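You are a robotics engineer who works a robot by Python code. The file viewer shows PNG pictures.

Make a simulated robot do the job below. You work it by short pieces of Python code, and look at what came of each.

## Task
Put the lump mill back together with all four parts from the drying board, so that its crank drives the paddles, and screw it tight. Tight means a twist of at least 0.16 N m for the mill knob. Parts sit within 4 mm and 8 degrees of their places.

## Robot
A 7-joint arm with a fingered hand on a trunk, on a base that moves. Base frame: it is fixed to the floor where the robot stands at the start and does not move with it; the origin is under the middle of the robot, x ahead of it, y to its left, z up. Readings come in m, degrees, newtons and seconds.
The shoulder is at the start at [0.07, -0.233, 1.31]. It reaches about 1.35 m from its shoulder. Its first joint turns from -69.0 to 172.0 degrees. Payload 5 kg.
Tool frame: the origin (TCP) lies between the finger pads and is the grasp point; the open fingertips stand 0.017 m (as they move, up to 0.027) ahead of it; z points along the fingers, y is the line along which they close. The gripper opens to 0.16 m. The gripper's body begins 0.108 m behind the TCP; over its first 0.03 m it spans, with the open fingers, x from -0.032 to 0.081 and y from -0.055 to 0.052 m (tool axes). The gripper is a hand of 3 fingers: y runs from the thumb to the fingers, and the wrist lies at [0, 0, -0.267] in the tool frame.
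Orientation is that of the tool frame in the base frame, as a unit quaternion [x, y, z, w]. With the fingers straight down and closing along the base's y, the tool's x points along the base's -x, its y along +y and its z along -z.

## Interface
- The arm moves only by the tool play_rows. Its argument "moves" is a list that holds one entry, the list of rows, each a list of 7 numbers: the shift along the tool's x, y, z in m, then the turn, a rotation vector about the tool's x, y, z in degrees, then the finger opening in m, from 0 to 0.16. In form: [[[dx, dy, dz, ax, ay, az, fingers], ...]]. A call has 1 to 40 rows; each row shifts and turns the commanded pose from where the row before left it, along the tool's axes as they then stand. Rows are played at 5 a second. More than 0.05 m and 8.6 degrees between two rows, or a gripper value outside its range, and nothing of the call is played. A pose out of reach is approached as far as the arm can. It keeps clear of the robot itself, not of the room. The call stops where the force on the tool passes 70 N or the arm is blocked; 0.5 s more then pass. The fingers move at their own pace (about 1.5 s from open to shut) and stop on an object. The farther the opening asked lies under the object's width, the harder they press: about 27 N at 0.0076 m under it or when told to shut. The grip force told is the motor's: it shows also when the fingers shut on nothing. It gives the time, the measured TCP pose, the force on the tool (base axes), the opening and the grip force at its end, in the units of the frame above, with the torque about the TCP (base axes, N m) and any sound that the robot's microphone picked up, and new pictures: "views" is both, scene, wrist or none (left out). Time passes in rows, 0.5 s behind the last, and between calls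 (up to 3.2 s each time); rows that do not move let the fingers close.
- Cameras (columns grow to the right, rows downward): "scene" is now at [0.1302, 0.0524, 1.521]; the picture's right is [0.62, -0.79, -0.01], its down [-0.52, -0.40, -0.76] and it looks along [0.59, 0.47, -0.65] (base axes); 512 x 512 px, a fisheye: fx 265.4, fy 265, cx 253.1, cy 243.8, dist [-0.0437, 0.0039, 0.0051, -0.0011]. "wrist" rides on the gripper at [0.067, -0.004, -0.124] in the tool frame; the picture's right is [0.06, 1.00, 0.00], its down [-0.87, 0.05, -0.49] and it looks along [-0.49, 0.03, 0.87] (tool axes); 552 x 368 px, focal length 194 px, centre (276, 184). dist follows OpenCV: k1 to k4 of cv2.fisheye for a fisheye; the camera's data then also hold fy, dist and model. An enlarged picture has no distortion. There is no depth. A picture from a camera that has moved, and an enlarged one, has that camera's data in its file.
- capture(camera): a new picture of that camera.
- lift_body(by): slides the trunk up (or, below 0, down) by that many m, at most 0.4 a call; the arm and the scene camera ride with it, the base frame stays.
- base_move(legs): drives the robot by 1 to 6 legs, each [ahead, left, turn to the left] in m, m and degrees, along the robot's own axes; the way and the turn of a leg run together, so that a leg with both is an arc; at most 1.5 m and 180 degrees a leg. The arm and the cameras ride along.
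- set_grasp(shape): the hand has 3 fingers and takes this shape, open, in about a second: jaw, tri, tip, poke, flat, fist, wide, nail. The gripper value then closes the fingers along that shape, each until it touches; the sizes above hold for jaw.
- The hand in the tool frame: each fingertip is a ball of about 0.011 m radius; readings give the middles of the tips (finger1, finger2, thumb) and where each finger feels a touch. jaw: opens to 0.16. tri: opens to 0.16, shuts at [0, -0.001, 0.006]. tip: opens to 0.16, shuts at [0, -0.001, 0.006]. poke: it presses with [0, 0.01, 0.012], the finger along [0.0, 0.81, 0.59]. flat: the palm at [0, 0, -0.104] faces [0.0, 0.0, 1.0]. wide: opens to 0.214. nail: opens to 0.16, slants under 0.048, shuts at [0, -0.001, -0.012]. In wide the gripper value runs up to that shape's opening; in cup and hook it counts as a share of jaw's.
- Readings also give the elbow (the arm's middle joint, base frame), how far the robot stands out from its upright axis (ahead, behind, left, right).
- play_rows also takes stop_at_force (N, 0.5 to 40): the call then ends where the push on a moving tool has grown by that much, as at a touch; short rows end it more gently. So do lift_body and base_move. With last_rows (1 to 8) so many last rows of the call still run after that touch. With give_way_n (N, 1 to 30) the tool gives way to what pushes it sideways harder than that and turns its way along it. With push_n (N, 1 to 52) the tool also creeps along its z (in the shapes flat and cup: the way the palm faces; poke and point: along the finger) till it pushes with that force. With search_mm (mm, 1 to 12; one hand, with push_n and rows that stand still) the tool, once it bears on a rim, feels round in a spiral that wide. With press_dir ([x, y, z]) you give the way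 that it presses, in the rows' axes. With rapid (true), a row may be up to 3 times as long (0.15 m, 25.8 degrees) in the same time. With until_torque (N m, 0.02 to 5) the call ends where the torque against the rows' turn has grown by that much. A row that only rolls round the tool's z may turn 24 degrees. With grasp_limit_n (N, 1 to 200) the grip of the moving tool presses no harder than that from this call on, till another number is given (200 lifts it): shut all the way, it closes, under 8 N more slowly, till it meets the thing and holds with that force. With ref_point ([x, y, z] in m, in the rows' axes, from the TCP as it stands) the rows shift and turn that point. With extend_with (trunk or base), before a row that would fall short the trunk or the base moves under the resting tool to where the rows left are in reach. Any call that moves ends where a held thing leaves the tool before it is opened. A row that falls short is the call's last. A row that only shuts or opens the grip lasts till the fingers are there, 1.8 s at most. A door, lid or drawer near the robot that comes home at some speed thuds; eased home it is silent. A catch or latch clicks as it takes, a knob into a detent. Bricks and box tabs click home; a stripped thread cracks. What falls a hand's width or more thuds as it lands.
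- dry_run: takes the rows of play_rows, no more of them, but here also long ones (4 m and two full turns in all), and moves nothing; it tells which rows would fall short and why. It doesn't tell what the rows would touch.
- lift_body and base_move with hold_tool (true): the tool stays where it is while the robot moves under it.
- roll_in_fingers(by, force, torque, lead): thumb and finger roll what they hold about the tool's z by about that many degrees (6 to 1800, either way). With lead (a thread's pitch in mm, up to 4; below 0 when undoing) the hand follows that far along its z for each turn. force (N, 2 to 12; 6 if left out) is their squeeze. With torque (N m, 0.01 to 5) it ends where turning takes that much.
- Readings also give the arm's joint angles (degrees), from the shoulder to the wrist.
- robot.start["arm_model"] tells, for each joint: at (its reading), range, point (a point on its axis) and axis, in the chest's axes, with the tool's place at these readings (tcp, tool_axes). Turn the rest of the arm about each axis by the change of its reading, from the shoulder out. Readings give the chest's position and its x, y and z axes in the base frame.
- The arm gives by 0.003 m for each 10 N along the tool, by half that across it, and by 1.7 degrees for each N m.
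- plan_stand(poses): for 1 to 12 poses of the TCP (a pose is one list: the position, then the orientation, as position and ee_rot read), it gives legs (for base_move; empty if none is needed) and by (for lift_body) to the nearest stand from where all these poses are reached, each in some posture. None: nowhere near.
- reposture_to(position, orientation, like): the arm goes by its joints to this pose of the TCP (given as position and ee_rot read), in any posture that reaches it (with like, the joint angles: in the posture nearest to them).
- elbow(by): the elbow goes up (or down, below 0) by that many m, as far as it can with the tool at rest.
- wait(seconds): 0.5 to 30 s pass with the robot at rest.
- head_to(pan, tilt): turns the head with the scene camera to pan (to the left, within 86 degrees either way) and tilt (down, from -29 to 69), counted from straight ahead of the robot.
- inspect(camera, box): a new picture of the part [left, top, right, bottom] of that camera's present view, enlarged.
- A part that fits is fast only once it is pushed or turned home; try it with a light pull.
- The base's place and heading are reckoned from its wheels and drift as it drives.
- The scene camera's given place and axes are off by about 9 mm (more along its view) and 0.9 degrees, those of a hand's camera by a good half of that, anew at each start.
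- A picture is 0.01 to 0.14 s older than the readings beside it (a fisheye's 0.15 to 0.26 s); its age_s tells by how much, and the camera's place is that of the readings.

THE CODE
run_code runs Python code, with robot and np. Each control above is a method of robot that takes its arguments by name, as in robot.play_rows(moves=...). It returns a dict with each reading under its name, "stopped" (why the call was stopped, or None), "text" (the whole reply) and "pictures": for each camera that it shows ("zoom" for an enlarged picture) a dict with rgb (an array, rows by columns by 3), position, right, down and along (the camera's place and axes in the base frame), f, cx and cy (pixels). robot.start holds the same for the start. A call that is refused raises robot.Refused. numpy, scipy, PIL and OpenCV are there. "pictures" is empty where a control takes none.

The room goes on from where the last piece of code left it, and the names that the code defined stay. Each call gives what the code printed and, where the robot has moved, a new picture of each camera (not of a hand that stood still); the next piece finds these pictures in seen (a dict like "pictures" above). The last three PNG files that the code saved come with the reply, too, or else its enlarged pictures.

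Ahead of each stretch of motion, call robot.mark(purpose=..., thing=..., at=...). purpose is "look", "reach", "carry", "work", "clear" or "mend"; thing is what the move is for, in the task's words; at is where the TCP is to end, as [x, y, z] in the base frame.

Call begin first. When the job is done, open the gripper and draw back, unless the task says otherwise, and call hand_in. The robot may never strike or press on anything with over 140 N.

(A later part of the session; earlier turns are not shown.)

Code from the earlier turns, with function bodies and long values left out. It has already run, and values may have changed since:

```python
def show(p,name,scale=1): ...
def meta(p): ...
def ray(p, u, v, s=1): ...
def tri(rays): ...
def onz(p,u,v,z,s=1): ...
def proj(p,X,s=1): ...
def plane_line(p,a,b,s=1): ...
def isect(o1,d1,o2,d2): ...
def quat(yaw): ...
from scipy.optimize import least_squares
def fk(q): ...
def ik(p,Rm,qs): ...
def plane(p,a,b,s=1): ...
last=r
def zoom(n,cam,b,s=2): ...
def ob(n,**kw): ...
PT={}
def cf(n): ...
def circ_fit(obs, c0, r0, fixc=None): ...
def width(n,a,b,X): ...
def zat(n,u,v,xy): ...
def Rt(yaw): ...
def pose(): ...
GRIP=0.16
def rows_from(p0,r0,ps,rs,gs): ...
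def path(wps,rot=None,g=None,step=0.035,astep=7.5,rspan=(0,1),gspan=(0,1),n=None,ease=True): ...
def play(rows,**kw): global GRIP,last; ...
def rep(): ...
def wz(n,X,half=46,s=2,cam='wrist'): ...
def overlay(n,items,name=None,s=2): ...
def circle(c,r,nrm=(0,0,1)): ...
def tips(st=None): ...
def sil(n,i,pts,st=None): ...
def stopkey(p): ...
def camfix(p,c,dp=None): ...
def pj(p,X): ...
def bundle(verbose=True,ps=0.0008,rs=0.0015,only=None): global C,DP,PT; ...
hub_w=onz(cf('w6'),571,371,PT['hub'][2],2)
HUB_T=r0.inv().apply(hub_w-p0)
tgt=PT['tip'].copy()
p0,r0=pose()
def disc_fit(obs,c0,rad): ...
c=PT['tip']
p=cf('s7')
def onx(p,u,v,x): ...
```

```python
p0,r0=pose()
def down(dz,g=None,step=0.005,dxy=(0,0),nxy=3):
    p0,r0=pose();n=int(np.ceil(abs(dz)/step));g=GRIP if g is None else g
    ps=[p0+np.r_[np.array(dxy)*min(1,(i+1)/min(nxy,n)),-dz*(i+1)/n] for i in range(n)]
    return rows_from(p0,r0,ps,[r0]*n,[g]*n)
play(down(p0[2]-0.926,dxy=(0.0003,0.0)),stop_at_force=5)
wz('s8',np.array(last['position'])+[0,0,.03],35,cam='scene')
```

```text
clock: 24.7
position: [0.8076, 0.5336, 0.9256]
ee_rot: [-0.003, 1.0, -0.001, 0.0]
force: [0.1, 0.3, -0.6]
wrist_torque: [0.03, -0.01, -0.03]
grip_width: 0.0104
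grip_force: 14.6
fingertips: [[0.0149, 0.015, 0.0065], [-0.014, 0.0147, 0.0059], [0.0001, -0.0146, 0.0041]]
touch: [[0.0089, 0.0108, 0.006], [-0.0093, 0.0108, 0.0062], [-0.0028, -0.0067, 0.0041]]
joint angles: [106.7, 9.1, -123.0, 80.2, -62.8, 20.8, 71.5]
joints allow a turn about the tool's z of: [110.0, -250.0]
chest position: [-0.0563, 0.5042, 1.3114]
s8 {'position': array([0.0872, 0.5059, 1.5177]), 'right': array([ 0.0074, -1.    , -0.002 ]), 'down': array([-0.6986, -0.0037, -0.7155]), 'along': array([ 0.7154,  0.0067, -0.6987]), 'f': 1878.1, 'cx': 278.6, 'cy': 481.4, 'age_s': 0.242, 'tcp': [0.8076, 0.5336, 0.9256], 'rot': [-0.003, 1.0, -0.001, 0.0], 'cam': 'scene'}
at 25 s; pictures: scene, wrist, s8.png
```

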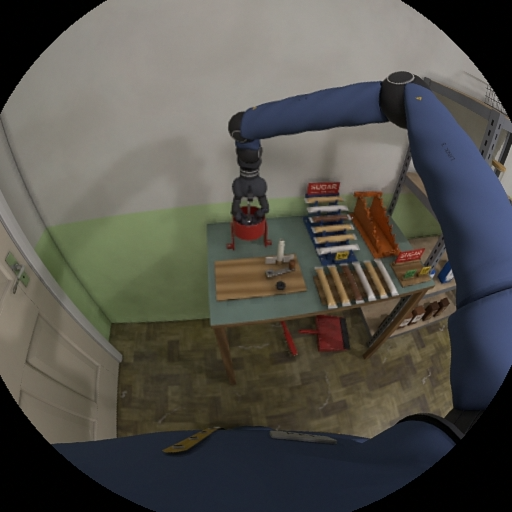

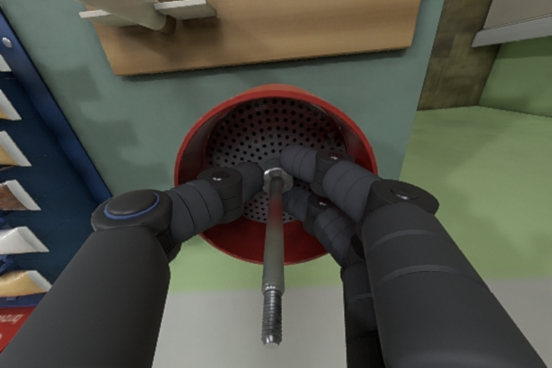

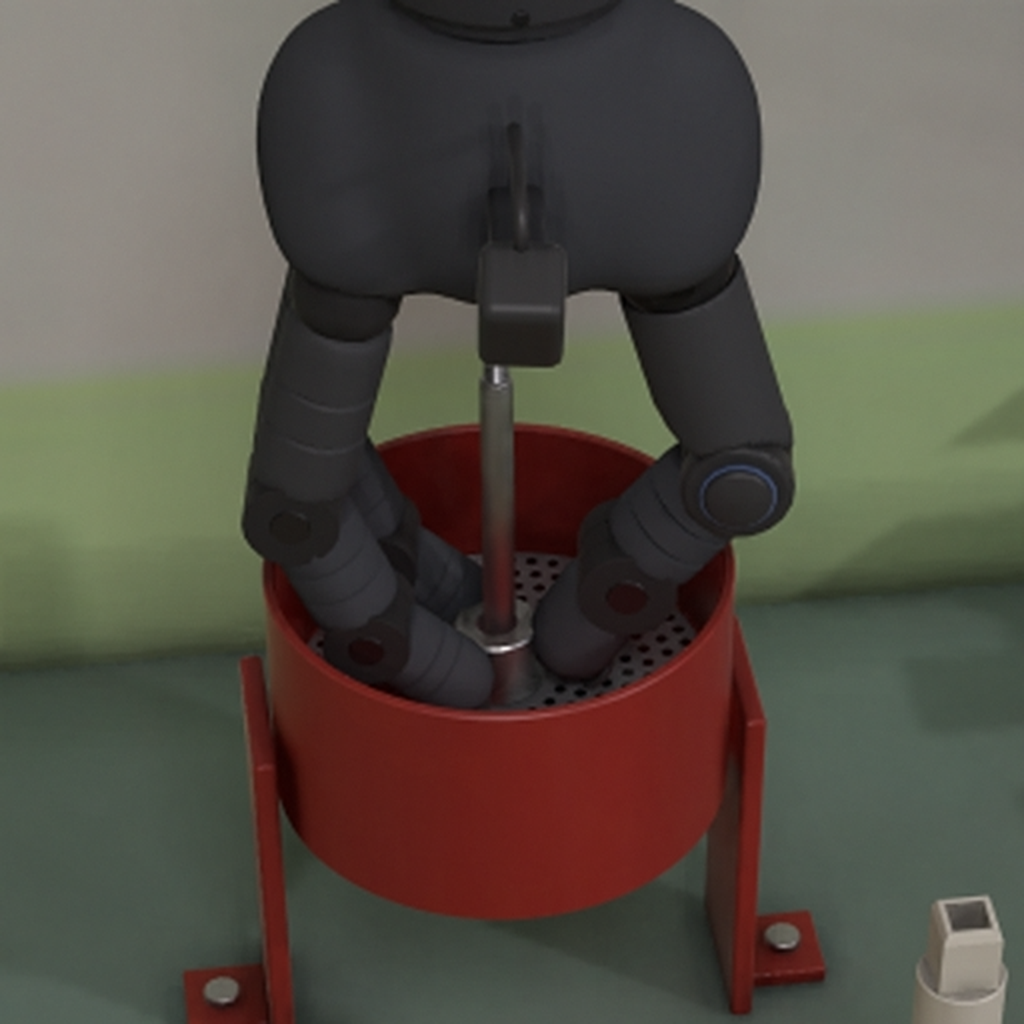

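```python
zoom('w8t','wrist',[213,275,333,355])
robot.mark(purpose='clear',thing='sieve disc',at=[0.808,0.534,1.05])
play([[0,0,0,0,0,0,0.020],[0,0,0,0,0,0,0.020]])
wz('w9',np.array(last['position'])+[0,0,-.02],70)
```

```text
w8t {'position': array([0.7401, 0.5287, 1.0498]), 'right': array([-0.0685,  0.9976, -0.0036]), 'down': array([0.8682, 0.0614, 0.4924]), 'along': array([ 0.4914,  0.0306, -0.8704]), 'f': 890.4, 'cx': 289.8, 'cy': -418.6, 'age_s': 0.029, 'tcp': [0.8076, 0.5336, 0.9256], 'rot': [-0.003, 1.0, -0.001, 0.0], 'cam': 'wrist'}
clock: 25.8
position: [0.8077, 0.5337, 0.9258]
ee_rot: [-0.003, 1.0, -0.001, 0.0]
force: [0.1, -0.8, -0.3]
mean force: [-0.01, -0.23, -0.27]
wrist_torque: [-0.01, 0.01, -0.01]
grip_width: 0.0204
grip_force: 0.0
fingertips: [[0.015, 0.0195, 0.0062], [-0.0155, 0.0192, 0.0058], [0.0002, -0.0216, 0.0038]]
joint angles: [106.7, 9.1, -122.9, 80.2, -62.8, 20.8, 71.5]
joints allow a turn about the tool's z of: [110.0, -250.0]
chest position: [-0.0564, 0.5042, 1.3114]
w9 {'position': array([0.7402, 0.5287, 1.05  ]), 'right': array([-0.0686,  0.9976, -0.0033]), 'down': array([0.8682, 0.0613, 0.4926]), 'along': array([ 0.4916,  0.0309, -0.8703]), 'f': 508.8, 'cx': 297.0, 'cy': 218.2, 'age_s': 0.043, 'tcp': [0.8077, 0.5337, 0.9258], 'rot': [-0.003, 1.0, -0.001, 0.0], 'cam': 'wrist'}
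at 26 s; pictures: scene, wrist, w8t.png, w9.png
```

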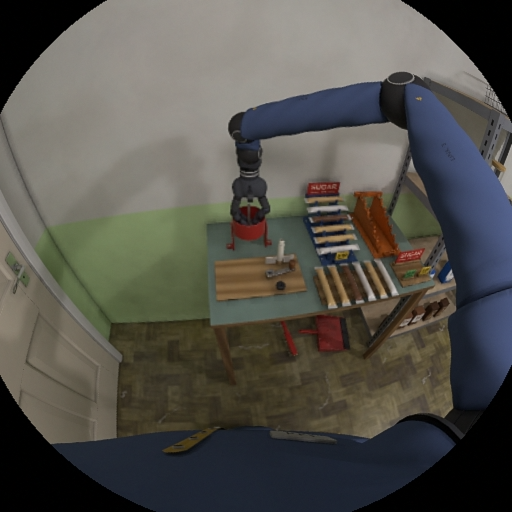

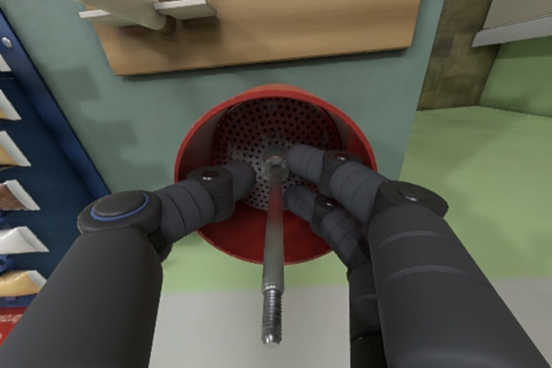

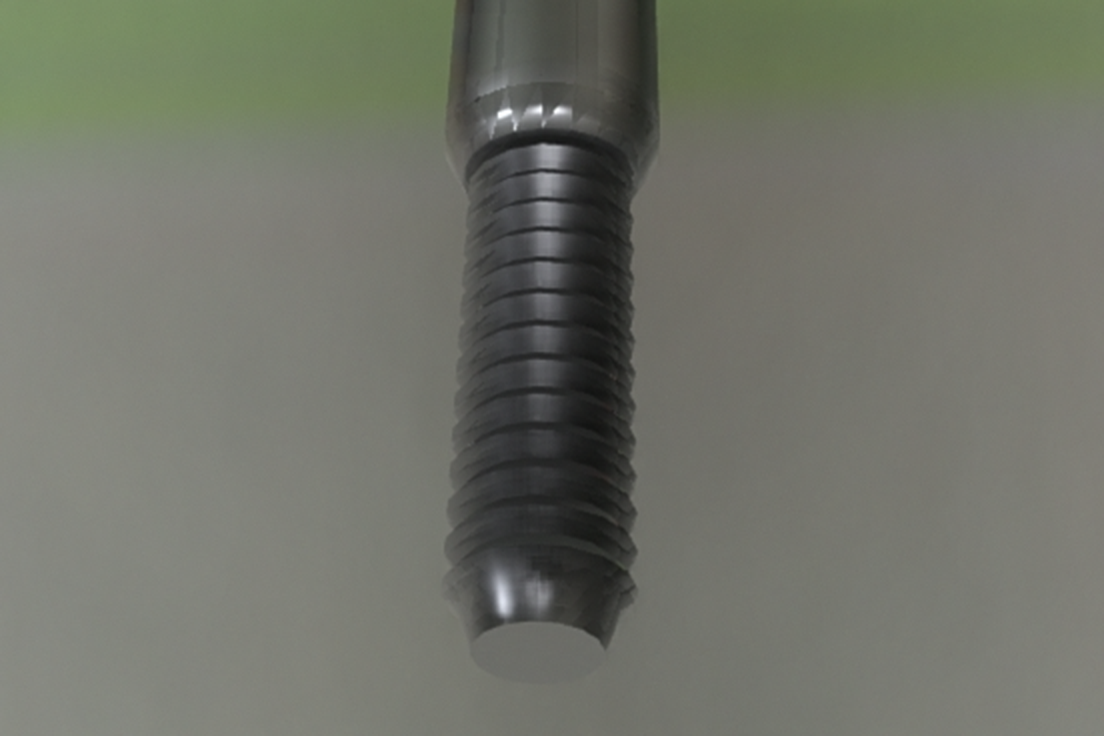

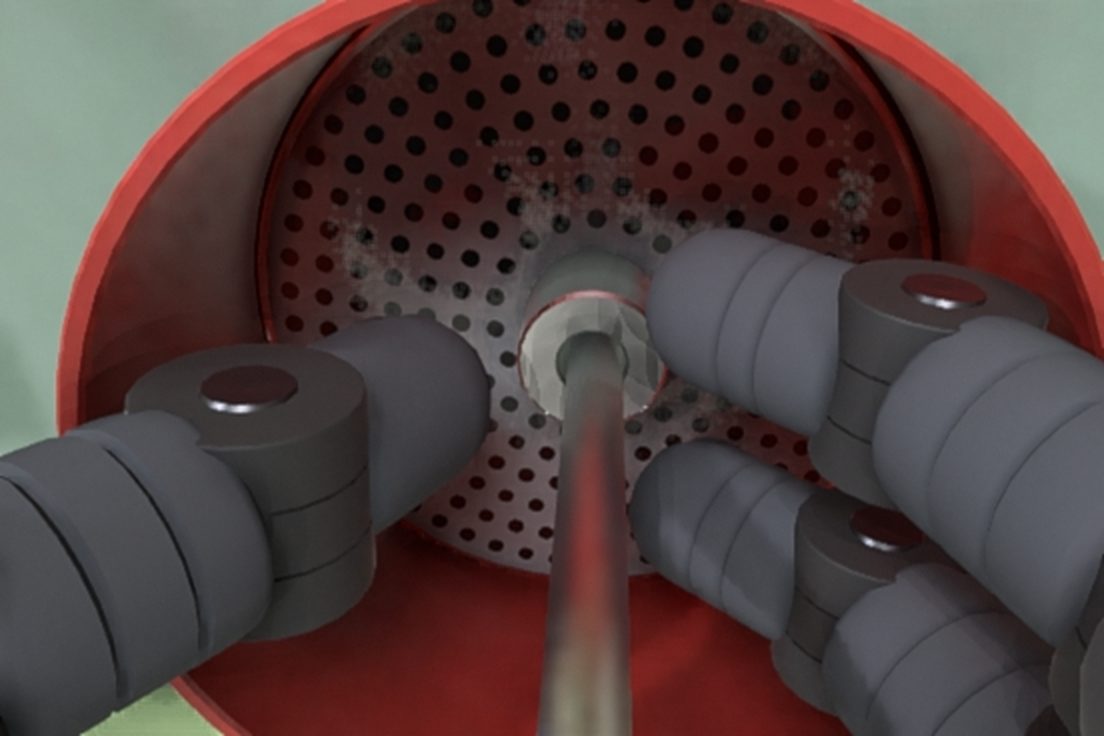

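```python
ob('w8t',top=(539,652,4));VERT=[['tip','sh','top']]
PT['top']=PT['tip']+[0,0,.003]
ob('s8',scrL=(222,990),scrR=(782,935),rot=(966,914),sh=(497,380,2))
ob('w9',hubS=(592,361,3));VERT=[['tip','sh','top','hubS']];PT['hubS']=np.r_[PT['tip'][:2],.907]
p=cf('w9');print('hub width if z=..',[(z,round(width('w9',(517,361),(667,365),[0,0,z]),4)) for z in (.9,.905,.91)], 'ref',width('w5',(431,368),(667,368),PT['hub']))
bundle(only=['tip','top','hubS','rot','sh'])
print('thread',[round(zat('w8t',u,v,PT['top'][:2]-[.0026,0])[2],4) for u,v in [(549,169),(548,198),(547,228),(546,258),(545,289),(544,322),(543,355),(542,390),(541,424)]])
p0,r0=pose()
g=np.r_[PT['rot'][:2]-[0,.004],0.903]
robot.mark(purpose='reach',thing='paddle rotor',at=[float(x) for x in g])
play(path([p0+[0,0,.06],p0+[0,0,.112],[0.775,0.497,1.058],[0.722,0.437,1.02],[g[0],g[1],0.965]],Rt(0),0.036,gspan=(.35,.7),step=0.035))
wz('w10',PT['rot']-[0,0,.03],50)
wz('w10m',[.808,.537,.93],60)
```

```text
hub width if z=.. [(0.9, np.float64(0.0225)), (0.905, np.float64(0.0217)), (0.91, np.float64(0.0208))] ref 0.02151824224645463
rms 0.5299215116219518 {'w': array([ 0.0069, -0.003 ,  0.0122, -0.002 , -0.0054, -0.009 ]), 's': array([-0.0012,  0.0003, -0.0065, -0.0032, -0.0098, -0.0141]), 'b': array([0.0025, 0.0009, 0.0027]), 'r': np.float64(0.010168597548092885), 'rt': np.float64(0.01116948219333605)}
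hubS [0.8084 0.538  0.8999] [1.1 0.6 3.2]
rot [0.7089 0.4271 0.9242] [0.9 0.6 1.3]
sh [0.8085 0.538  1.0001] [1.1 0.6 1.4]
tip [0.8084 0.538  1.0135] [1.1 0.6 1.4]
top [0.8084 0.5381 1.0132] [1.1 0.6 1.7]
  res ('parts', 'kNR', 362, 602, 2) [-0.8256  2.3059]
sil [ 0.   0.1  0.1  0.   0.5  0.1 -0.4  0.9 -0.2  0.3  0.9 -0.4  1.6  0.8
  0.2  0.3  0.3  0.  -0.1  0.3  0.1 -0.5  0.2  0.  -0.2  0.4  0.5  0.8
  0.1  0.3 -2.1 -0.8  0.8 -1.8 -1.3 -0.5 -2.9 -2.   0.3]
scene [0.0848 0.5031 1.5154] [ 0.2  0.3  0.1 -0.6 -0.   1.2]
scene [0.0858 0.5053 1.5151] [ 0.1  0.   0.1 -0.1 -0.  -0.5]
scene [0.0863 0.5056 1.5159] [-0.1 -0.2 -0.2 -0.3 -0.1 -0.3]
scene [0.087  0.5059 1.5163] [ 0.  -0.2  0.  -0.1 -0.1 -0.4]
scene [0.0872 0.5059 1.5177] [-0.1 -0.1 -0.1 -0.1 -0.1 -0.4]
scene [0.1302 0.0524 1.521 ] [-0.3  0.   0.   0.6  1.1  0.8]
wrist [0.5013 0.3243 1.2991] [-0.1  0.6  0.   0.3  0.4  0.3]
wrist [ 0.5608 -0.1871  1.2993] [ 0.3 -0.  -0.  -0.2 -0.4 -1. ]
wrist [0.5714 0.5099 1.1758] [-0.   0.1 -0.5  0.2  0.3 -0.2]
wrist [0.5849 0.5361 0.9559] [-0.3  0.7  0.1  0.1 -0.4  0.8]
wrist [0.5887 0.5376 1.011 ] [-0.5  0.1 -0.3  0.2  0.5 -0. ]
wrist [0.7401 0.5287 1.0498] [ 0.  -1.  -0.  -0.1 -0.  -0.2]
wrist [0.7402 0.5287 1.05  ] [-0.  -0.4 -0.  -0.2 -0.  -0.1]
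wrist [0.7413 0.5275 1.1857] [ 0.5  0.   0.5 -0.7 -0.6  0.6]
thread [np.float64(1.0), np.float64(1.001), np.float64(1.0021), np.float64(1.0031), np.float64(1.0041), np.float64(1.0052), np.float64(1.0062), np.float64(1.0073), np.float64(1.0082)]
clock: 29.0
position: [0.7101, 0.4225, 0.9634]
ee_rot: [0.0, 1.0, -0.001, -0.001]
force: [-0.3, 0.9, 0.4]
wrist_torque: [-0.01, -0.02, 0.01]
grip_width: 0.0359
grip_force: 0.0
fingertips: [[0.0151, 0.0293, 0.0055], [-0.0158, 0.0275, 0.0055], [0.0006, -0.0296, 0.0056]]
joint angles: [113.1, 23.4, -122.8, 101.7, -63.4, 16.0, 76.5]
joints allow a turn about the tool's z of: [100.0, -250.0]
chest position: [-0.055, 0.5038, 1.3098]
w10 {'position': array([0.6443, 0.4183, 1.09  ]), 'right': array([-0.0598,  0.9982, -0.0013]), 'down': array([0.8709, 0.0528, 0.4888]), 'along': array([ 0.4879,  0.0281, -0.8724]), 'f': 712.3, 'cx': 279.7, 'cy': 320.2, 'age_s': 0.036, 'tcp': [0.7101, 0.4225, 0.9634], 'rot': [0.0, 1.0, -0.001, -0.001], 'cam': 'wrist'}
w10m {'position': array([0.6443, 0.4183, 1.09  ]), 'right': array([-0.0598,  0.9982, -0.0013]), 'down': array([0.8709, 0.0528, 0.4888]), 'along': array([ 0.4879,  0.0281, -0.8724]), 'f': 593.6, 'cx': -12.3, 'cy': -24.5, 'age_s': 0.036, 'tcp': [0.7101, 0.4225, 0.9634], 'rot': [0.0, 1.0, -0.001, -0.001], 'cam': 'wrist'}
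at 29 s; pictures: scene, wrist, w10.png, w10m.png
```

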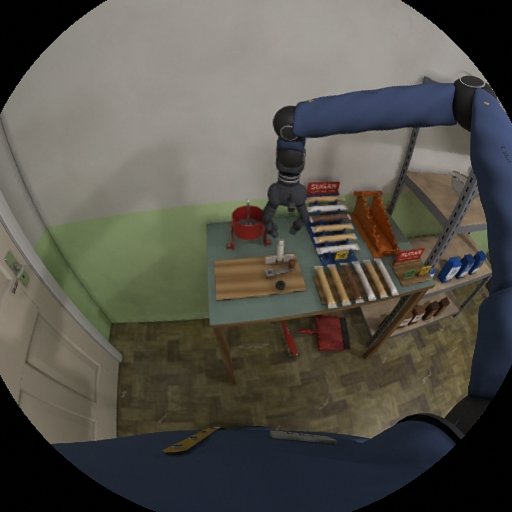

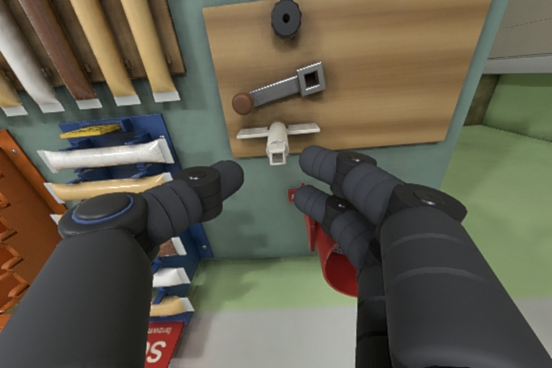

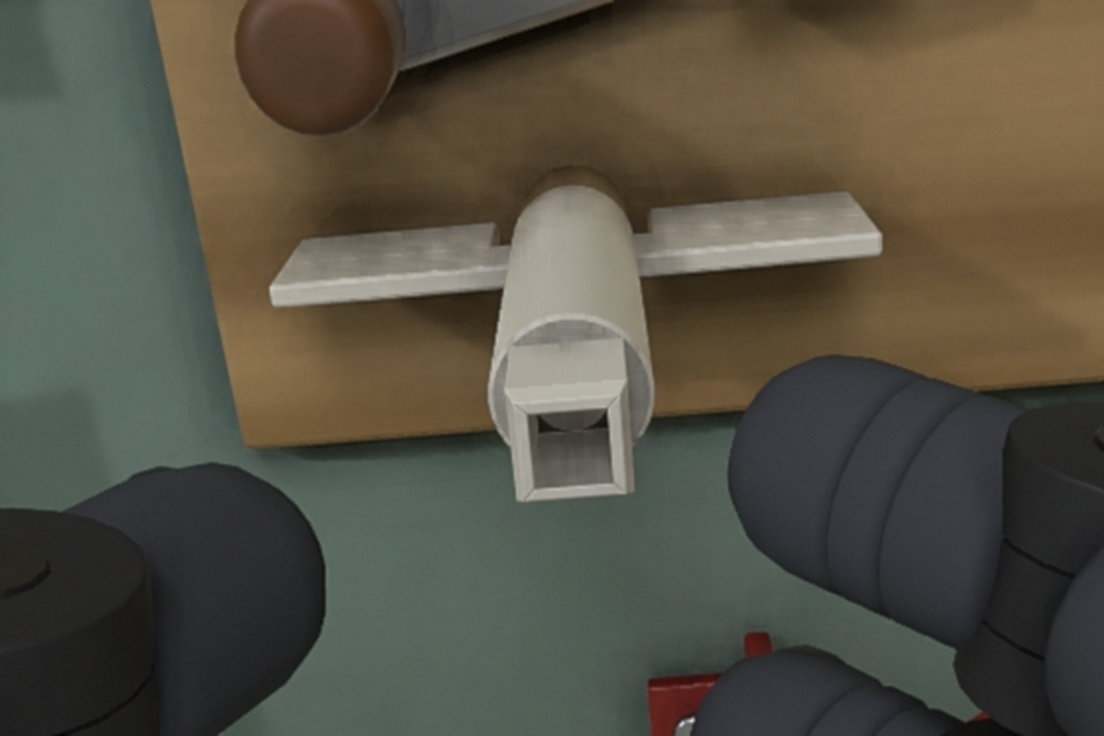

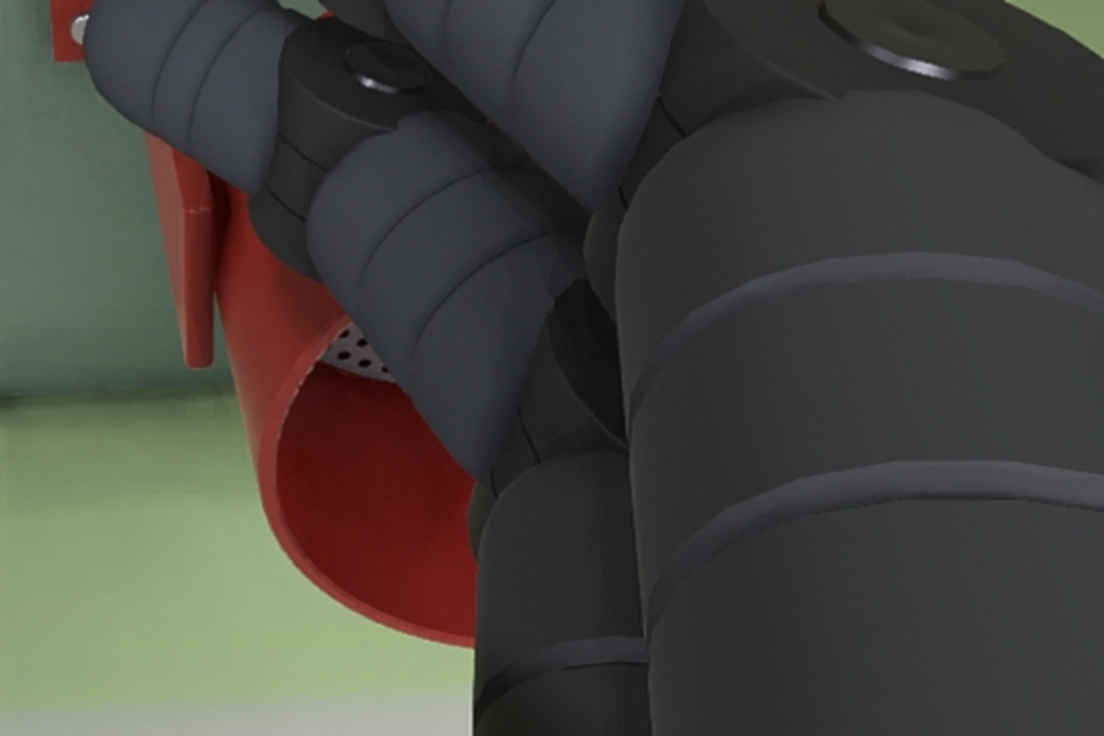

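```python
ob('w10',rot=(571,448,3),bFR=(246,448,4))
p=cf('w10');p0,r0=pose()
rw=onz(p,571,448,PT['rot'][2],2);print(rw,PT['rot'])
zoom('w10c','wrist',[215,0,365,125])
g=np.r_[(rw[:2]+PT['rot'][:2])/2-[0.0003,.004],0.902]
play(path([g],Rt(0),0.034,step=0.02))
wz('w11',PT['rot']-[0,0,.02],50)
overlay('w11',[circle(t,.0108,t-cf('w11')['position']) for t in tips()]+[PT['rot'],circle(np.r_[last['position'][0]+.0005,last['position'][1]+.004,PT['rot'][2]],.0045),circle(np.r_[last['position'][0]+.0005,last['position'][1]+.004,PT['rot'][2]-.0184],.0105)])
```

```text
[0.7081 0.4291 0.9242] [0.7089 0.4271 0.9242]
w10c {'position': array([0.6443, 0.4183, 1.09  ]), 'right': array([-0.0598,  0.9982, -0.0013]), 'down': array([0.8709, 0.0528, 0.4888]), 'along': array([ 0.4879,  0.0281, -0.8724]), 'f': 569.8, 'cx': 234.8, 'cy': 541.7, 'age_s': 0.036, 'tcp': [0.7101, 0.4225, 0.9634], 'rot': [0.0, 1.0, -0.001, -0.001], 'cam': 'wrist'}
clock: 30.5
position: [0.7084, 0.4246, 0.9035]
ee_rot: [0.001, 1.0, 0.0, 0.002]
force: [0.0, 0.3, -0.4]
wrist_torque: [-0.01, 0.0, -0.03]
grip_width: 0.036
grip_force: 0.1
fingertips: [[0.0146, 0.028, 0.006], [-0.0158, 0.0275, 0.0055], [0.0006, -0.0296, 0.0056]]
joint angles: [108.4, 22.8, -123.9, 100.9, -61.1, 11.4, 76.6]
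joints allow a turn about the tool's z of: [100.0, -250.0]
chest position: [-0.0563, 0.5038, 1.3133]
w11 {'position': array([0.6423, 0.4195, 1.0272]), 'right': array([-0.0602,  0.9982, -0.0013]), 'down': array([0.8685, 0.053 , 0.4928]), 'along': array([ 0.4919,  0.0285, -0.8701]), 'f': 712.3, 'cx': 290.7, 'cy': 184.0, 'age_s': 0.049, 'tcp': [0.7084, 0.4246, 0.9035], 'rot': [0.001, 1.0, 0.0, 0.002], 'cam': 'wrist'}
at 30 s; pictures: scene, wrist, w10c.png, w11.png, w11_o.png
```

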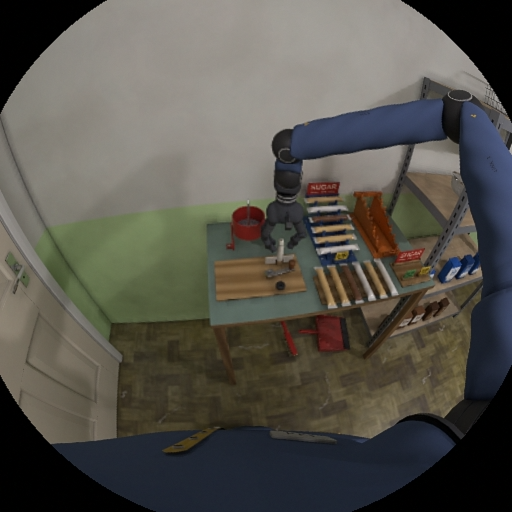

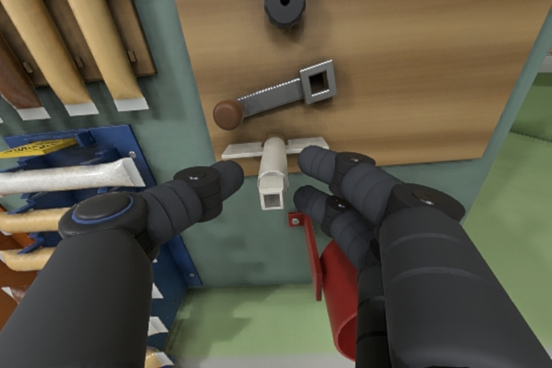

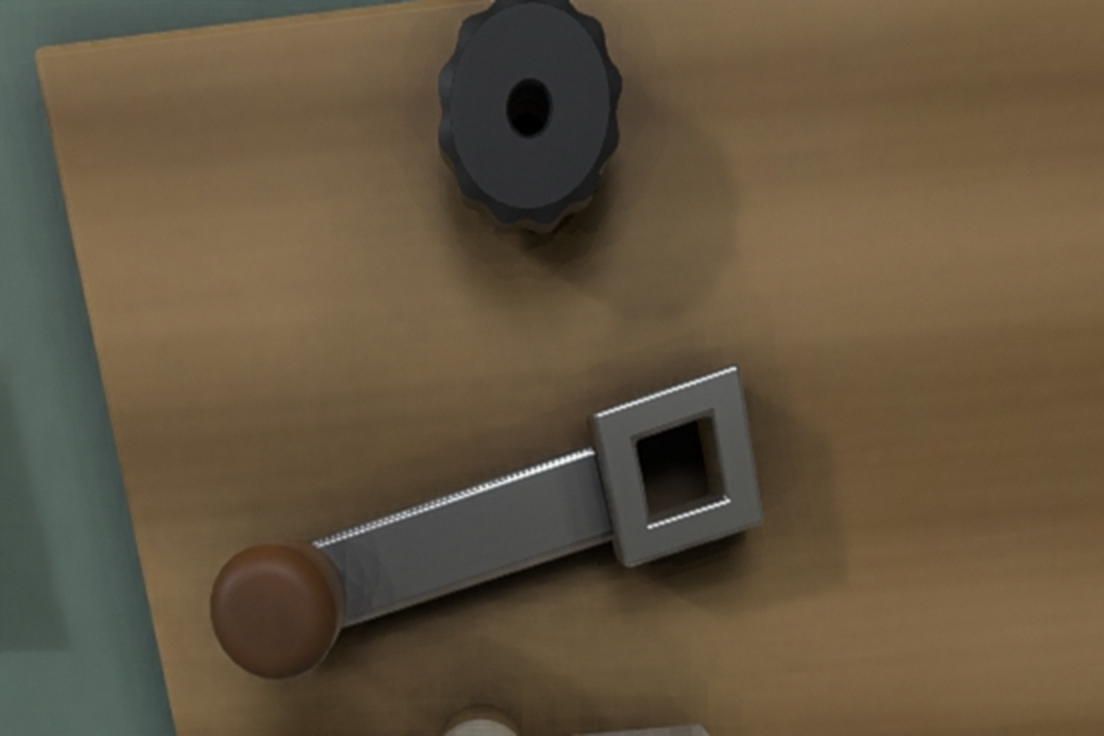

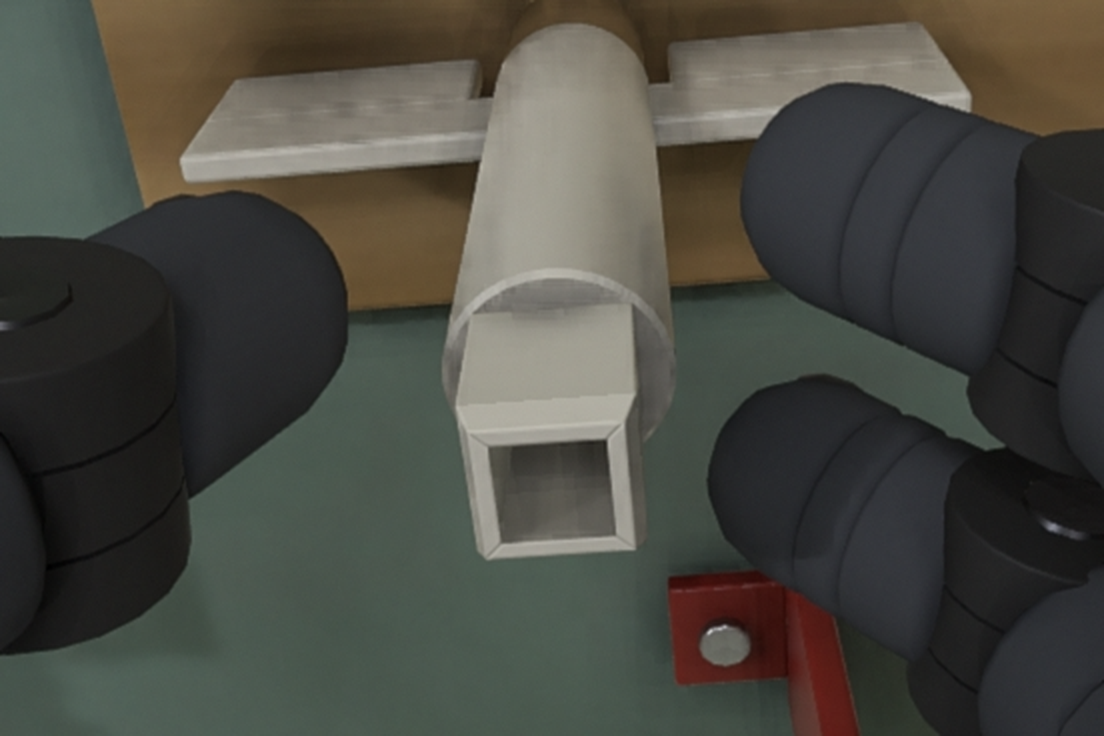

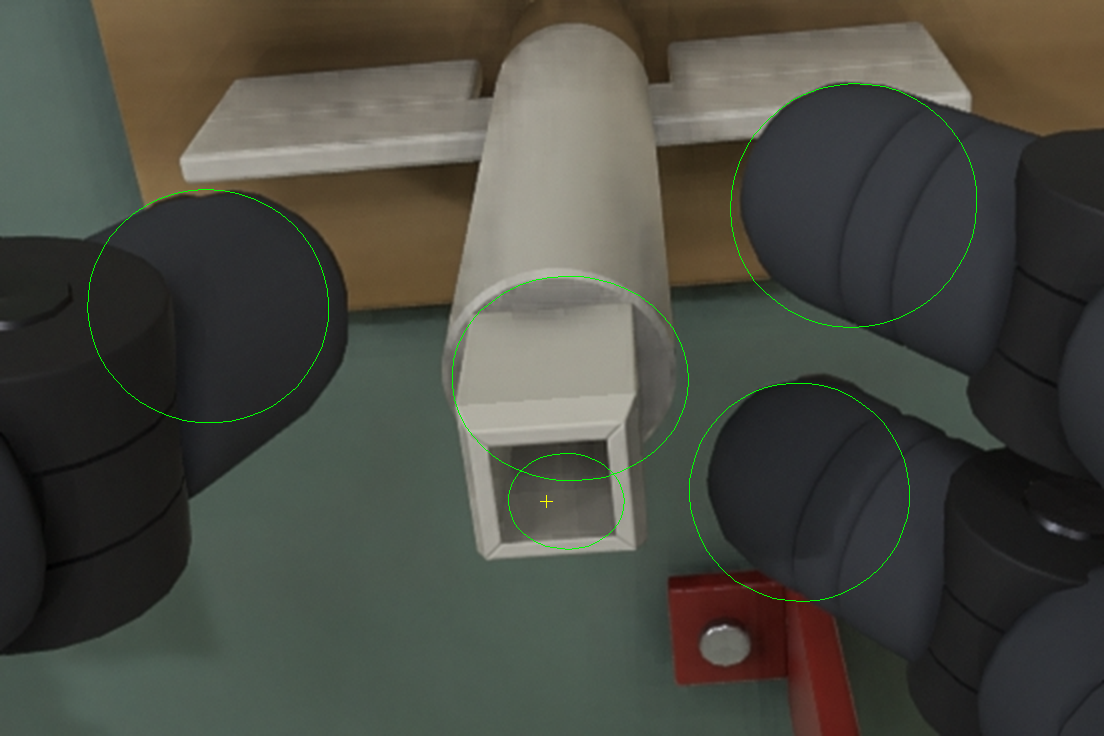

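```python
ob('w11',rot=(555,491,3),scrR=(725,644,2))
ob('w10c',bNR=(37,48,3),knob=(529,107,2),kNR=(591,415,2),kNL=(737,366,2),kFL=(762,525,2),kFR=(624,568,2))
play([[0.0005,-0.002,0,0,0,0,0.026],[0,0,0,0,0,0,0.0],[0,0,0,0,0,0,0.0]],grasp_limit_n=14)
wz('w12',PT['rot']-[0,0,.02],50)
```

```text
clock: 32.2
position: [0.7081, 0.4234, 0.9041]
ee_rot: [0.001, 1.0, 0.0, 0.002]
force: [0.0, -0.5, 0.2]
mean force: [0.46, -0.15, -0.09]
wrist_torque: [0.02, -0.01, -0.02]
grip_width: 0.0103
grip_force: 14.2
fingertips: [[0.0155, 0.0131, 0.0062], [-0.015, 0.0113, 0.0068], [0.0006, -0.0178, 0.0033]]
touch: [[0.009, 0.0072, 0.0054], [-0.0086, 0.0067, 0.0057], [-0.0013, -0.0078, 0.0036]]
joint angles: [108.5, 22.9, -123.9, 101.1, -61.1, 11.3, 76.6]
joints allow a turn about the tool's z of: [100.0, -250.0]
chest position: [-0.0561, 0.5039, 1.3133]
w12 {'position': array([0.6402, 0.4176, 1.0268]), 'right': array([-0.0614,  0.9982, -0.0006]), 'down': array([0.8674, 0.0536, 0.4947]), 'along': array([ 0.4938,  0.0299, -0.8691]), 'f': 712.3, 'cx': 283.4, 'cy': 173.0, 'age_s': 0.045, 'tcp': [0.7081, 0.4234, 0.9041], 'rot': [0.001, 1.0, 0.0, 0.002], 'cam': 'wrist'}
at 32 s; pictures: scene, wrist, w12.png
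```

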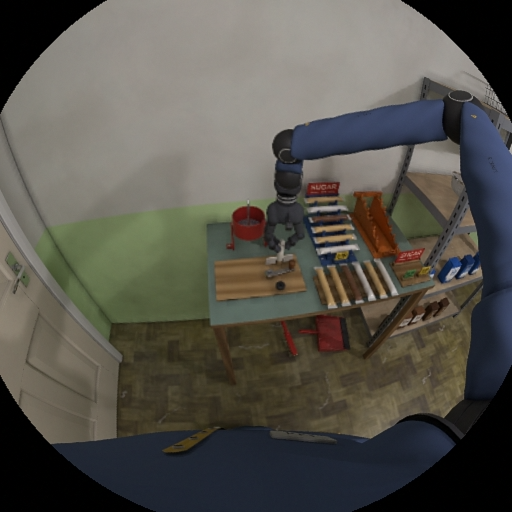

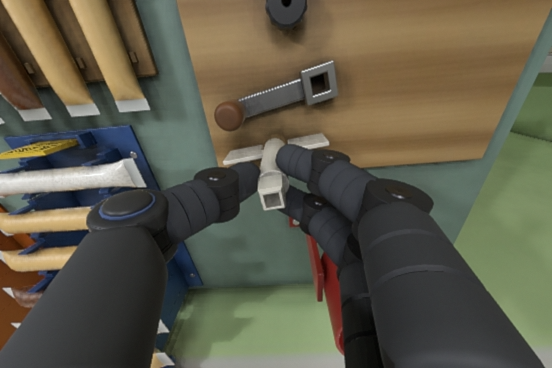

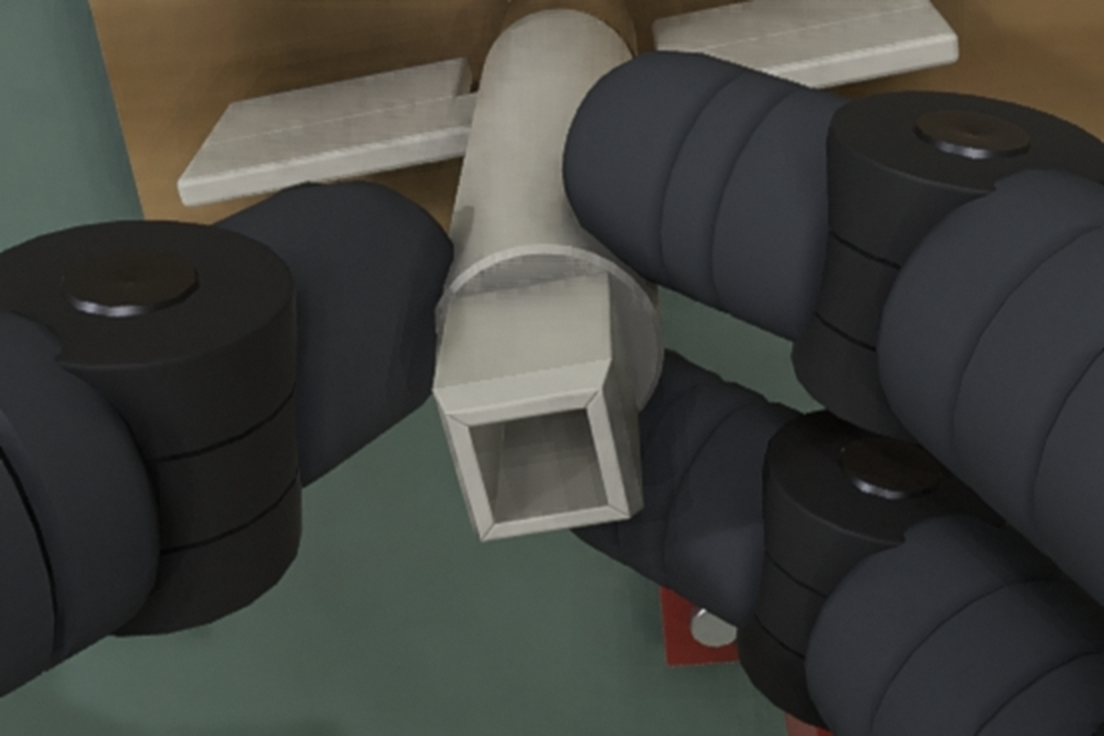

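```python
p0,r0=pose()
ROT_T=np.array([0.0,0.0015])
tgt=np.r_[PT['top'][:2]-[0,0.002],1.112]
robot.mark(purpose='carry',thing='paddle rotor',at=[float(tgt[0]),float(tgt[1]),0.98])
play(path([p0+[0,0,.05],p0+[0,0,.10],[0.722,0.44,1.075],[0.765,0.488,1.118],tgt],Rt(0),0.0,step=0.03))
wz('w13',np.array(last['position'])+[0,0,-.05],50)
wz('s13',np.array(last['position'])+[0,0,-.06],30,cam='scene')
```

```text
clock: 35.7
position: [0.8099, 0.5336, 1.1113]
ee_rot: [0.001, 1.0, 0.001, -0.002]
force: [0.7, -0.2, 0.3]
wrist_torque: [-0.06, 0.03, 0.0]
grip_width: 0.0099
grip_force: 14.1
fingertips: [[0.0155, 0.0131, 0.0062], [-0.015, 0.0113, 0.0068], [0.0006, -0.0178, 0.0033]]
touch: [[0.0094, 0.0081, 0.0055], [-0.0092, 0.0065, 0.0056], [-0.0007, -0.0071, 0.0034]]
joint angles: [118.5, 9.3, -120.1, 79.5, -70.6, 32.0, 68.7]
joints allow a turn about the tool's z of: [110.0, -260.0]
chest position: [-0.0569, 0.5053, 1.3119]
w13 {'position': array([0.742 , 0.5277, 1.2363]), 'right': array([-0.06  ,  0.9982,  0.0014]), 'down': array([0.8708, 0.0516, 0.4888]), 'along': array([ 0.4879,  0.0305, -0.8724]), 'f': 712.3, 'cx': 294.4, 'cy': 283.4, 'age_s': 0.021, 'tcp': [0.8099, 0.5336, 1.1113], 'rot': [0.001, 1.0, 0.001, -0.002], 'cam': 'wrist'}
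s13 {'position': array([0.0869, 0.5062, 1.5177]), 'right': array([ 0.0073, -1.    , -0.0018]), 'down': array([-0.6985, -0.0038, -0.7156]), 'along': array([ 0.7156,  0.0065, -0.6985]), 'f': 1910.0, 'cx': 279.5, 'cy': 657.7, 'age_s': 0.233, 'tcp': [0.8099, 0.5336, 1.1113], 'rot': [0.001, 1.0, 0.001, -0.002], 'cam': 'scene'}
at 36 s; pictures: scene, wrist, w13.png, s13.png
```

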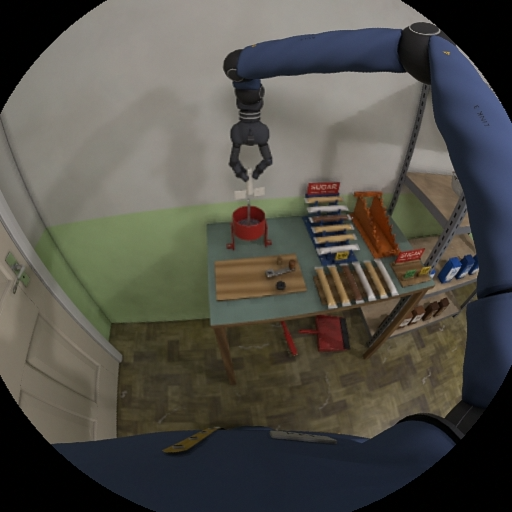

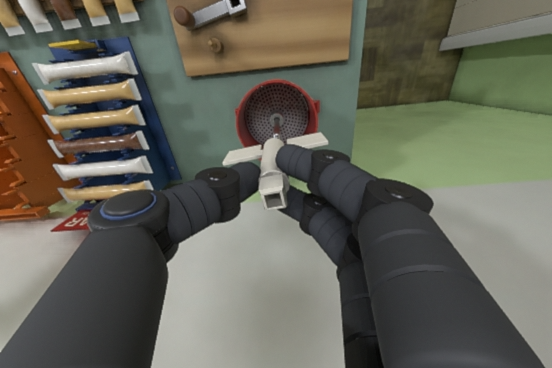

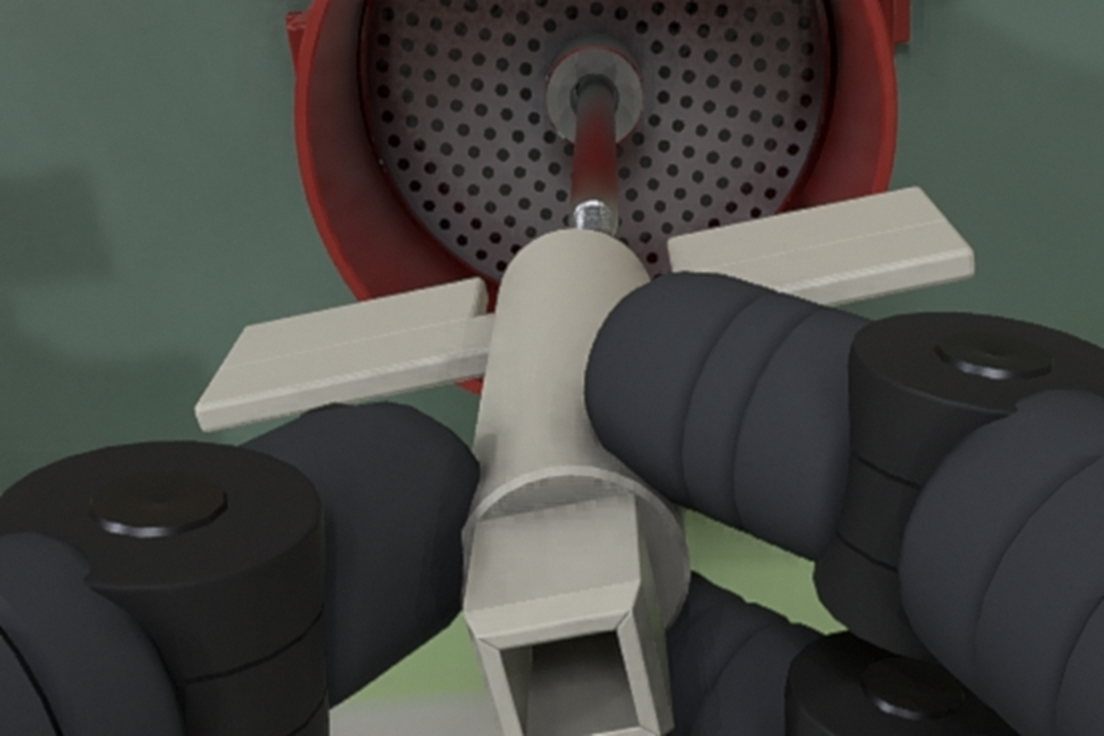

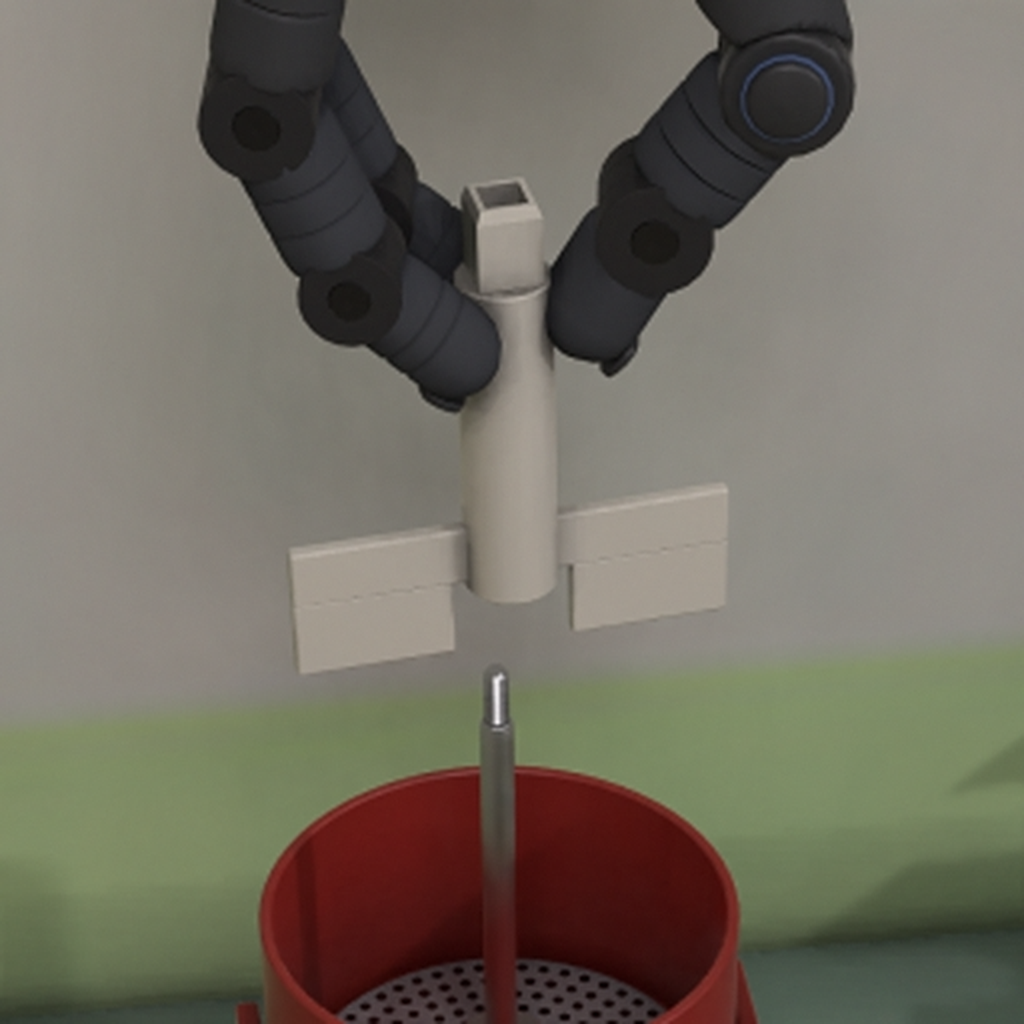

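```python
ob('w13',hubS=(594,96,2),sh=(595,214,3),pRt=(195,409,2),pRb=(245,326,2),pRi=(479,278,2),pLt=(973,252,2),pLb=(918,186,2),pLi=(669,239,2),rot13=(569,688,3))
ob('s13',sh=(497,724,2),tip=(496,676),pLt=(291,553,2),pLb=(300,675,2),pLi=(455,650,2),pRt=(728,488,2),pRb=(727,605,2),pRi=(574,631,2),rot13=(502,195))
bundle(only=['tip','hubS','sh','pRt','pRb','pRi','pLt','pLb','pLi','rot13','knob','kFL','kFR','kNL','kNR'])
d=PT['pLb']-PT['pRb'];print('paddle dir',d,np.degrees(np.arctan2(-d[0],d[1])))
nrm=np.array([d[1],-d[0],0]);nrm/=np.linalg.norm(nrm)
bot=(PT['pLb']+PT['pRb']+PT['pLi']+PT['pRi'])/4+nrm*0.002
ax=PT['rot13']-bot;print('bottom centre',bot,'axis',ax,np.degrees(ax[:2]/ax[2]))
tb=bot+ax*0.017/ax[2];print('tube bottom',tb,'offset',tb-PT['tip'])
for n in ['w13','s13']: overlay(n,[circle(tb,.0103,ax),circle(PT['rot13']-ax/np.linalg.norm(ax)*.0184,.0103,ax),PT['tip'],PT['sh'],circle(PT['hubS'],.0108)])
```

```text
rms 0.5417551295873106 {'w': array([ 0.0066, -0.0026,  0.0122, -0.0006, -0.0045, -0.0091]), 's': array([-0.001 , -0.0004, -0.005 , -0.0041, -0.0102, -0.0138]), 'b': array([0.0026, 0.0014, 0.0026]), 'r': np.float64(0.010163507290022276), 'rt': np.float64(0.01118847677843614)}
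hubS [0.8078 0.5379 0.9033] [1.  0.6 2.8]
kFL [0.6576 0.4791 0.8278] [0.8 0.5 1.4]
kFR [0.6673 0.4534 0.8277] [0.8 0.6 1.4]
kNL [0.632  0.4697 0.828 ] [0.8 0.6 1.4]
kNR [0.6418 0.4439 0.8281] [0.8 0.6 1.4]
knob [0.598  0.4275 0.8306] [0.8 0.6 1.4]
pLb [0.794  0.5823 1.0227] [1.  0.7 1.5]
pLi [0.8039 0.5479 1.0232] [1.1 0.7 1.6]
pLt [0.7938 0.5826 1.055 ] [1.  0.7 1.5]
pRb [0.8206 0.4866 1.0248] [1.1 0.7 1.6]
pRi [0.8113 0.5209 1.0237] [1.1 0.7 1.6]
pRt [0.8206 0.4871 1.0558] [1.1 0.7 1.6]
rot13 [0.8077 0.536  1.1332] [1.3 0.7 1.6]
sh [0.8077 0.538  1.0002] [1.  0.6 1.4]
tip [0.8077 0.538  1.0137] [1.  0.6 1.3]
  res ('parts', 'kNR', 362, 602, 2) [-0.7211  2.5738]
  res ('w13', 'hubS', 594, 96, 2) [ 2.0729 -0.5656]
sil [ 0.1  0.1  0.   0.1  0.5  0.1 -0.4  1.  -0.2  0.3  0.9 -0.4  1.6  0.8
  0.2  0.4  0.4  0.1 -0.2  0.3  0.2 -0.6  0.2  0.  -0.1  0.3  0.5  0.8
  0.2  0.3 -2.1 -0.9  0.7 -1.8 -1.3 -0.5 -2.9 -2.   0.2]
scene [0.0848 0.5031 1.5154] [ 0.2  0.3  0.1 -0.6  0.   1.3]
scene [0.0858 0.5053 1.5151] [ 0.1  0.   0.1 -0.1 -0.  -0.5]
scene [0.0863 0.5056 1.5159] [-0.1 -0.2 -0.2 -0.3 -0.1 -0.3]
scene [0.0869 0.5062 1.5177] [ 0.1 -0.  -0.   0.  -0.1 -0.1]
scene [0.087  0.5059 1.5163] [ 0.  -0.1  0.  -0.  -0.1 -0.4]
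scene [0.0872 0.5059 1.5177] [-0.1 -0.1 -0.1 -0.2 -0.1 -0.3]
scene [0.1302 0.0524 1.521 ] [-0.4  0.   0.   0.6  1.1  0.7]
wrist [0.5013 0.3243 1.2991] [-0.1  1.  -0.4  0.3  0.3  0.3]
wrist [ 0.5608 -0.1871  1.2993] [ 0.4 -0.  -0.1 -0.2 -0.4 -1. ]
wrist [0.5714 0.5099 1.1758] [-0.2  0.4 -0.7  0.3  0.5 -0.5]
wrist [0.5849 0.5361 0.9559] [-0.6  0.9  0.1  0.2 -0.4  0.7]
wrist [0.5887 0.5376 1.011 ] [-0.9  0.3 -0.2  0.4  0.7 -0.2]
wrist [0.6423 0.4195 1.0272] [ 0.2 -0.1  0.2 -0.  -0.1 -0. ]
wrist [0.6443 0.4183 1.09  ] [ 0.2 -1.3 -0.2 -0.8 -0.1  0.7]
wrist [0.7401 0.5287 1.0498] [ 0.  -0.6  0.  -0.1 -0.  -0.1]
wrist [0.7402 0.5287 1.05  ] [ 0.4 -0.3  0.2 -0.1 -0.2 -0.1]
wrist [0.7413 0.5275 1.1857] [ 0.1  0.2  0.4 -0.5 -0.2  0.4]
wrist [0.742  0.5277 1.2363] [ 0.3 -0.5  0.4  0.4 -0.  -0. ]
paddle dir [-0.0266  0.0956 -0.0021] 15.536757665642266
bottom centre [0.8094 0.535  1.0236] axis [-0.0017  0.001   0.1096] [-0.8737  0.5285]
tube bottom [0.8091 0.5351 1.0406] offset [ 0.0014 -0.0029  0.0269]
at 36 s; pictures: w13_o.png, s13_o.png
```

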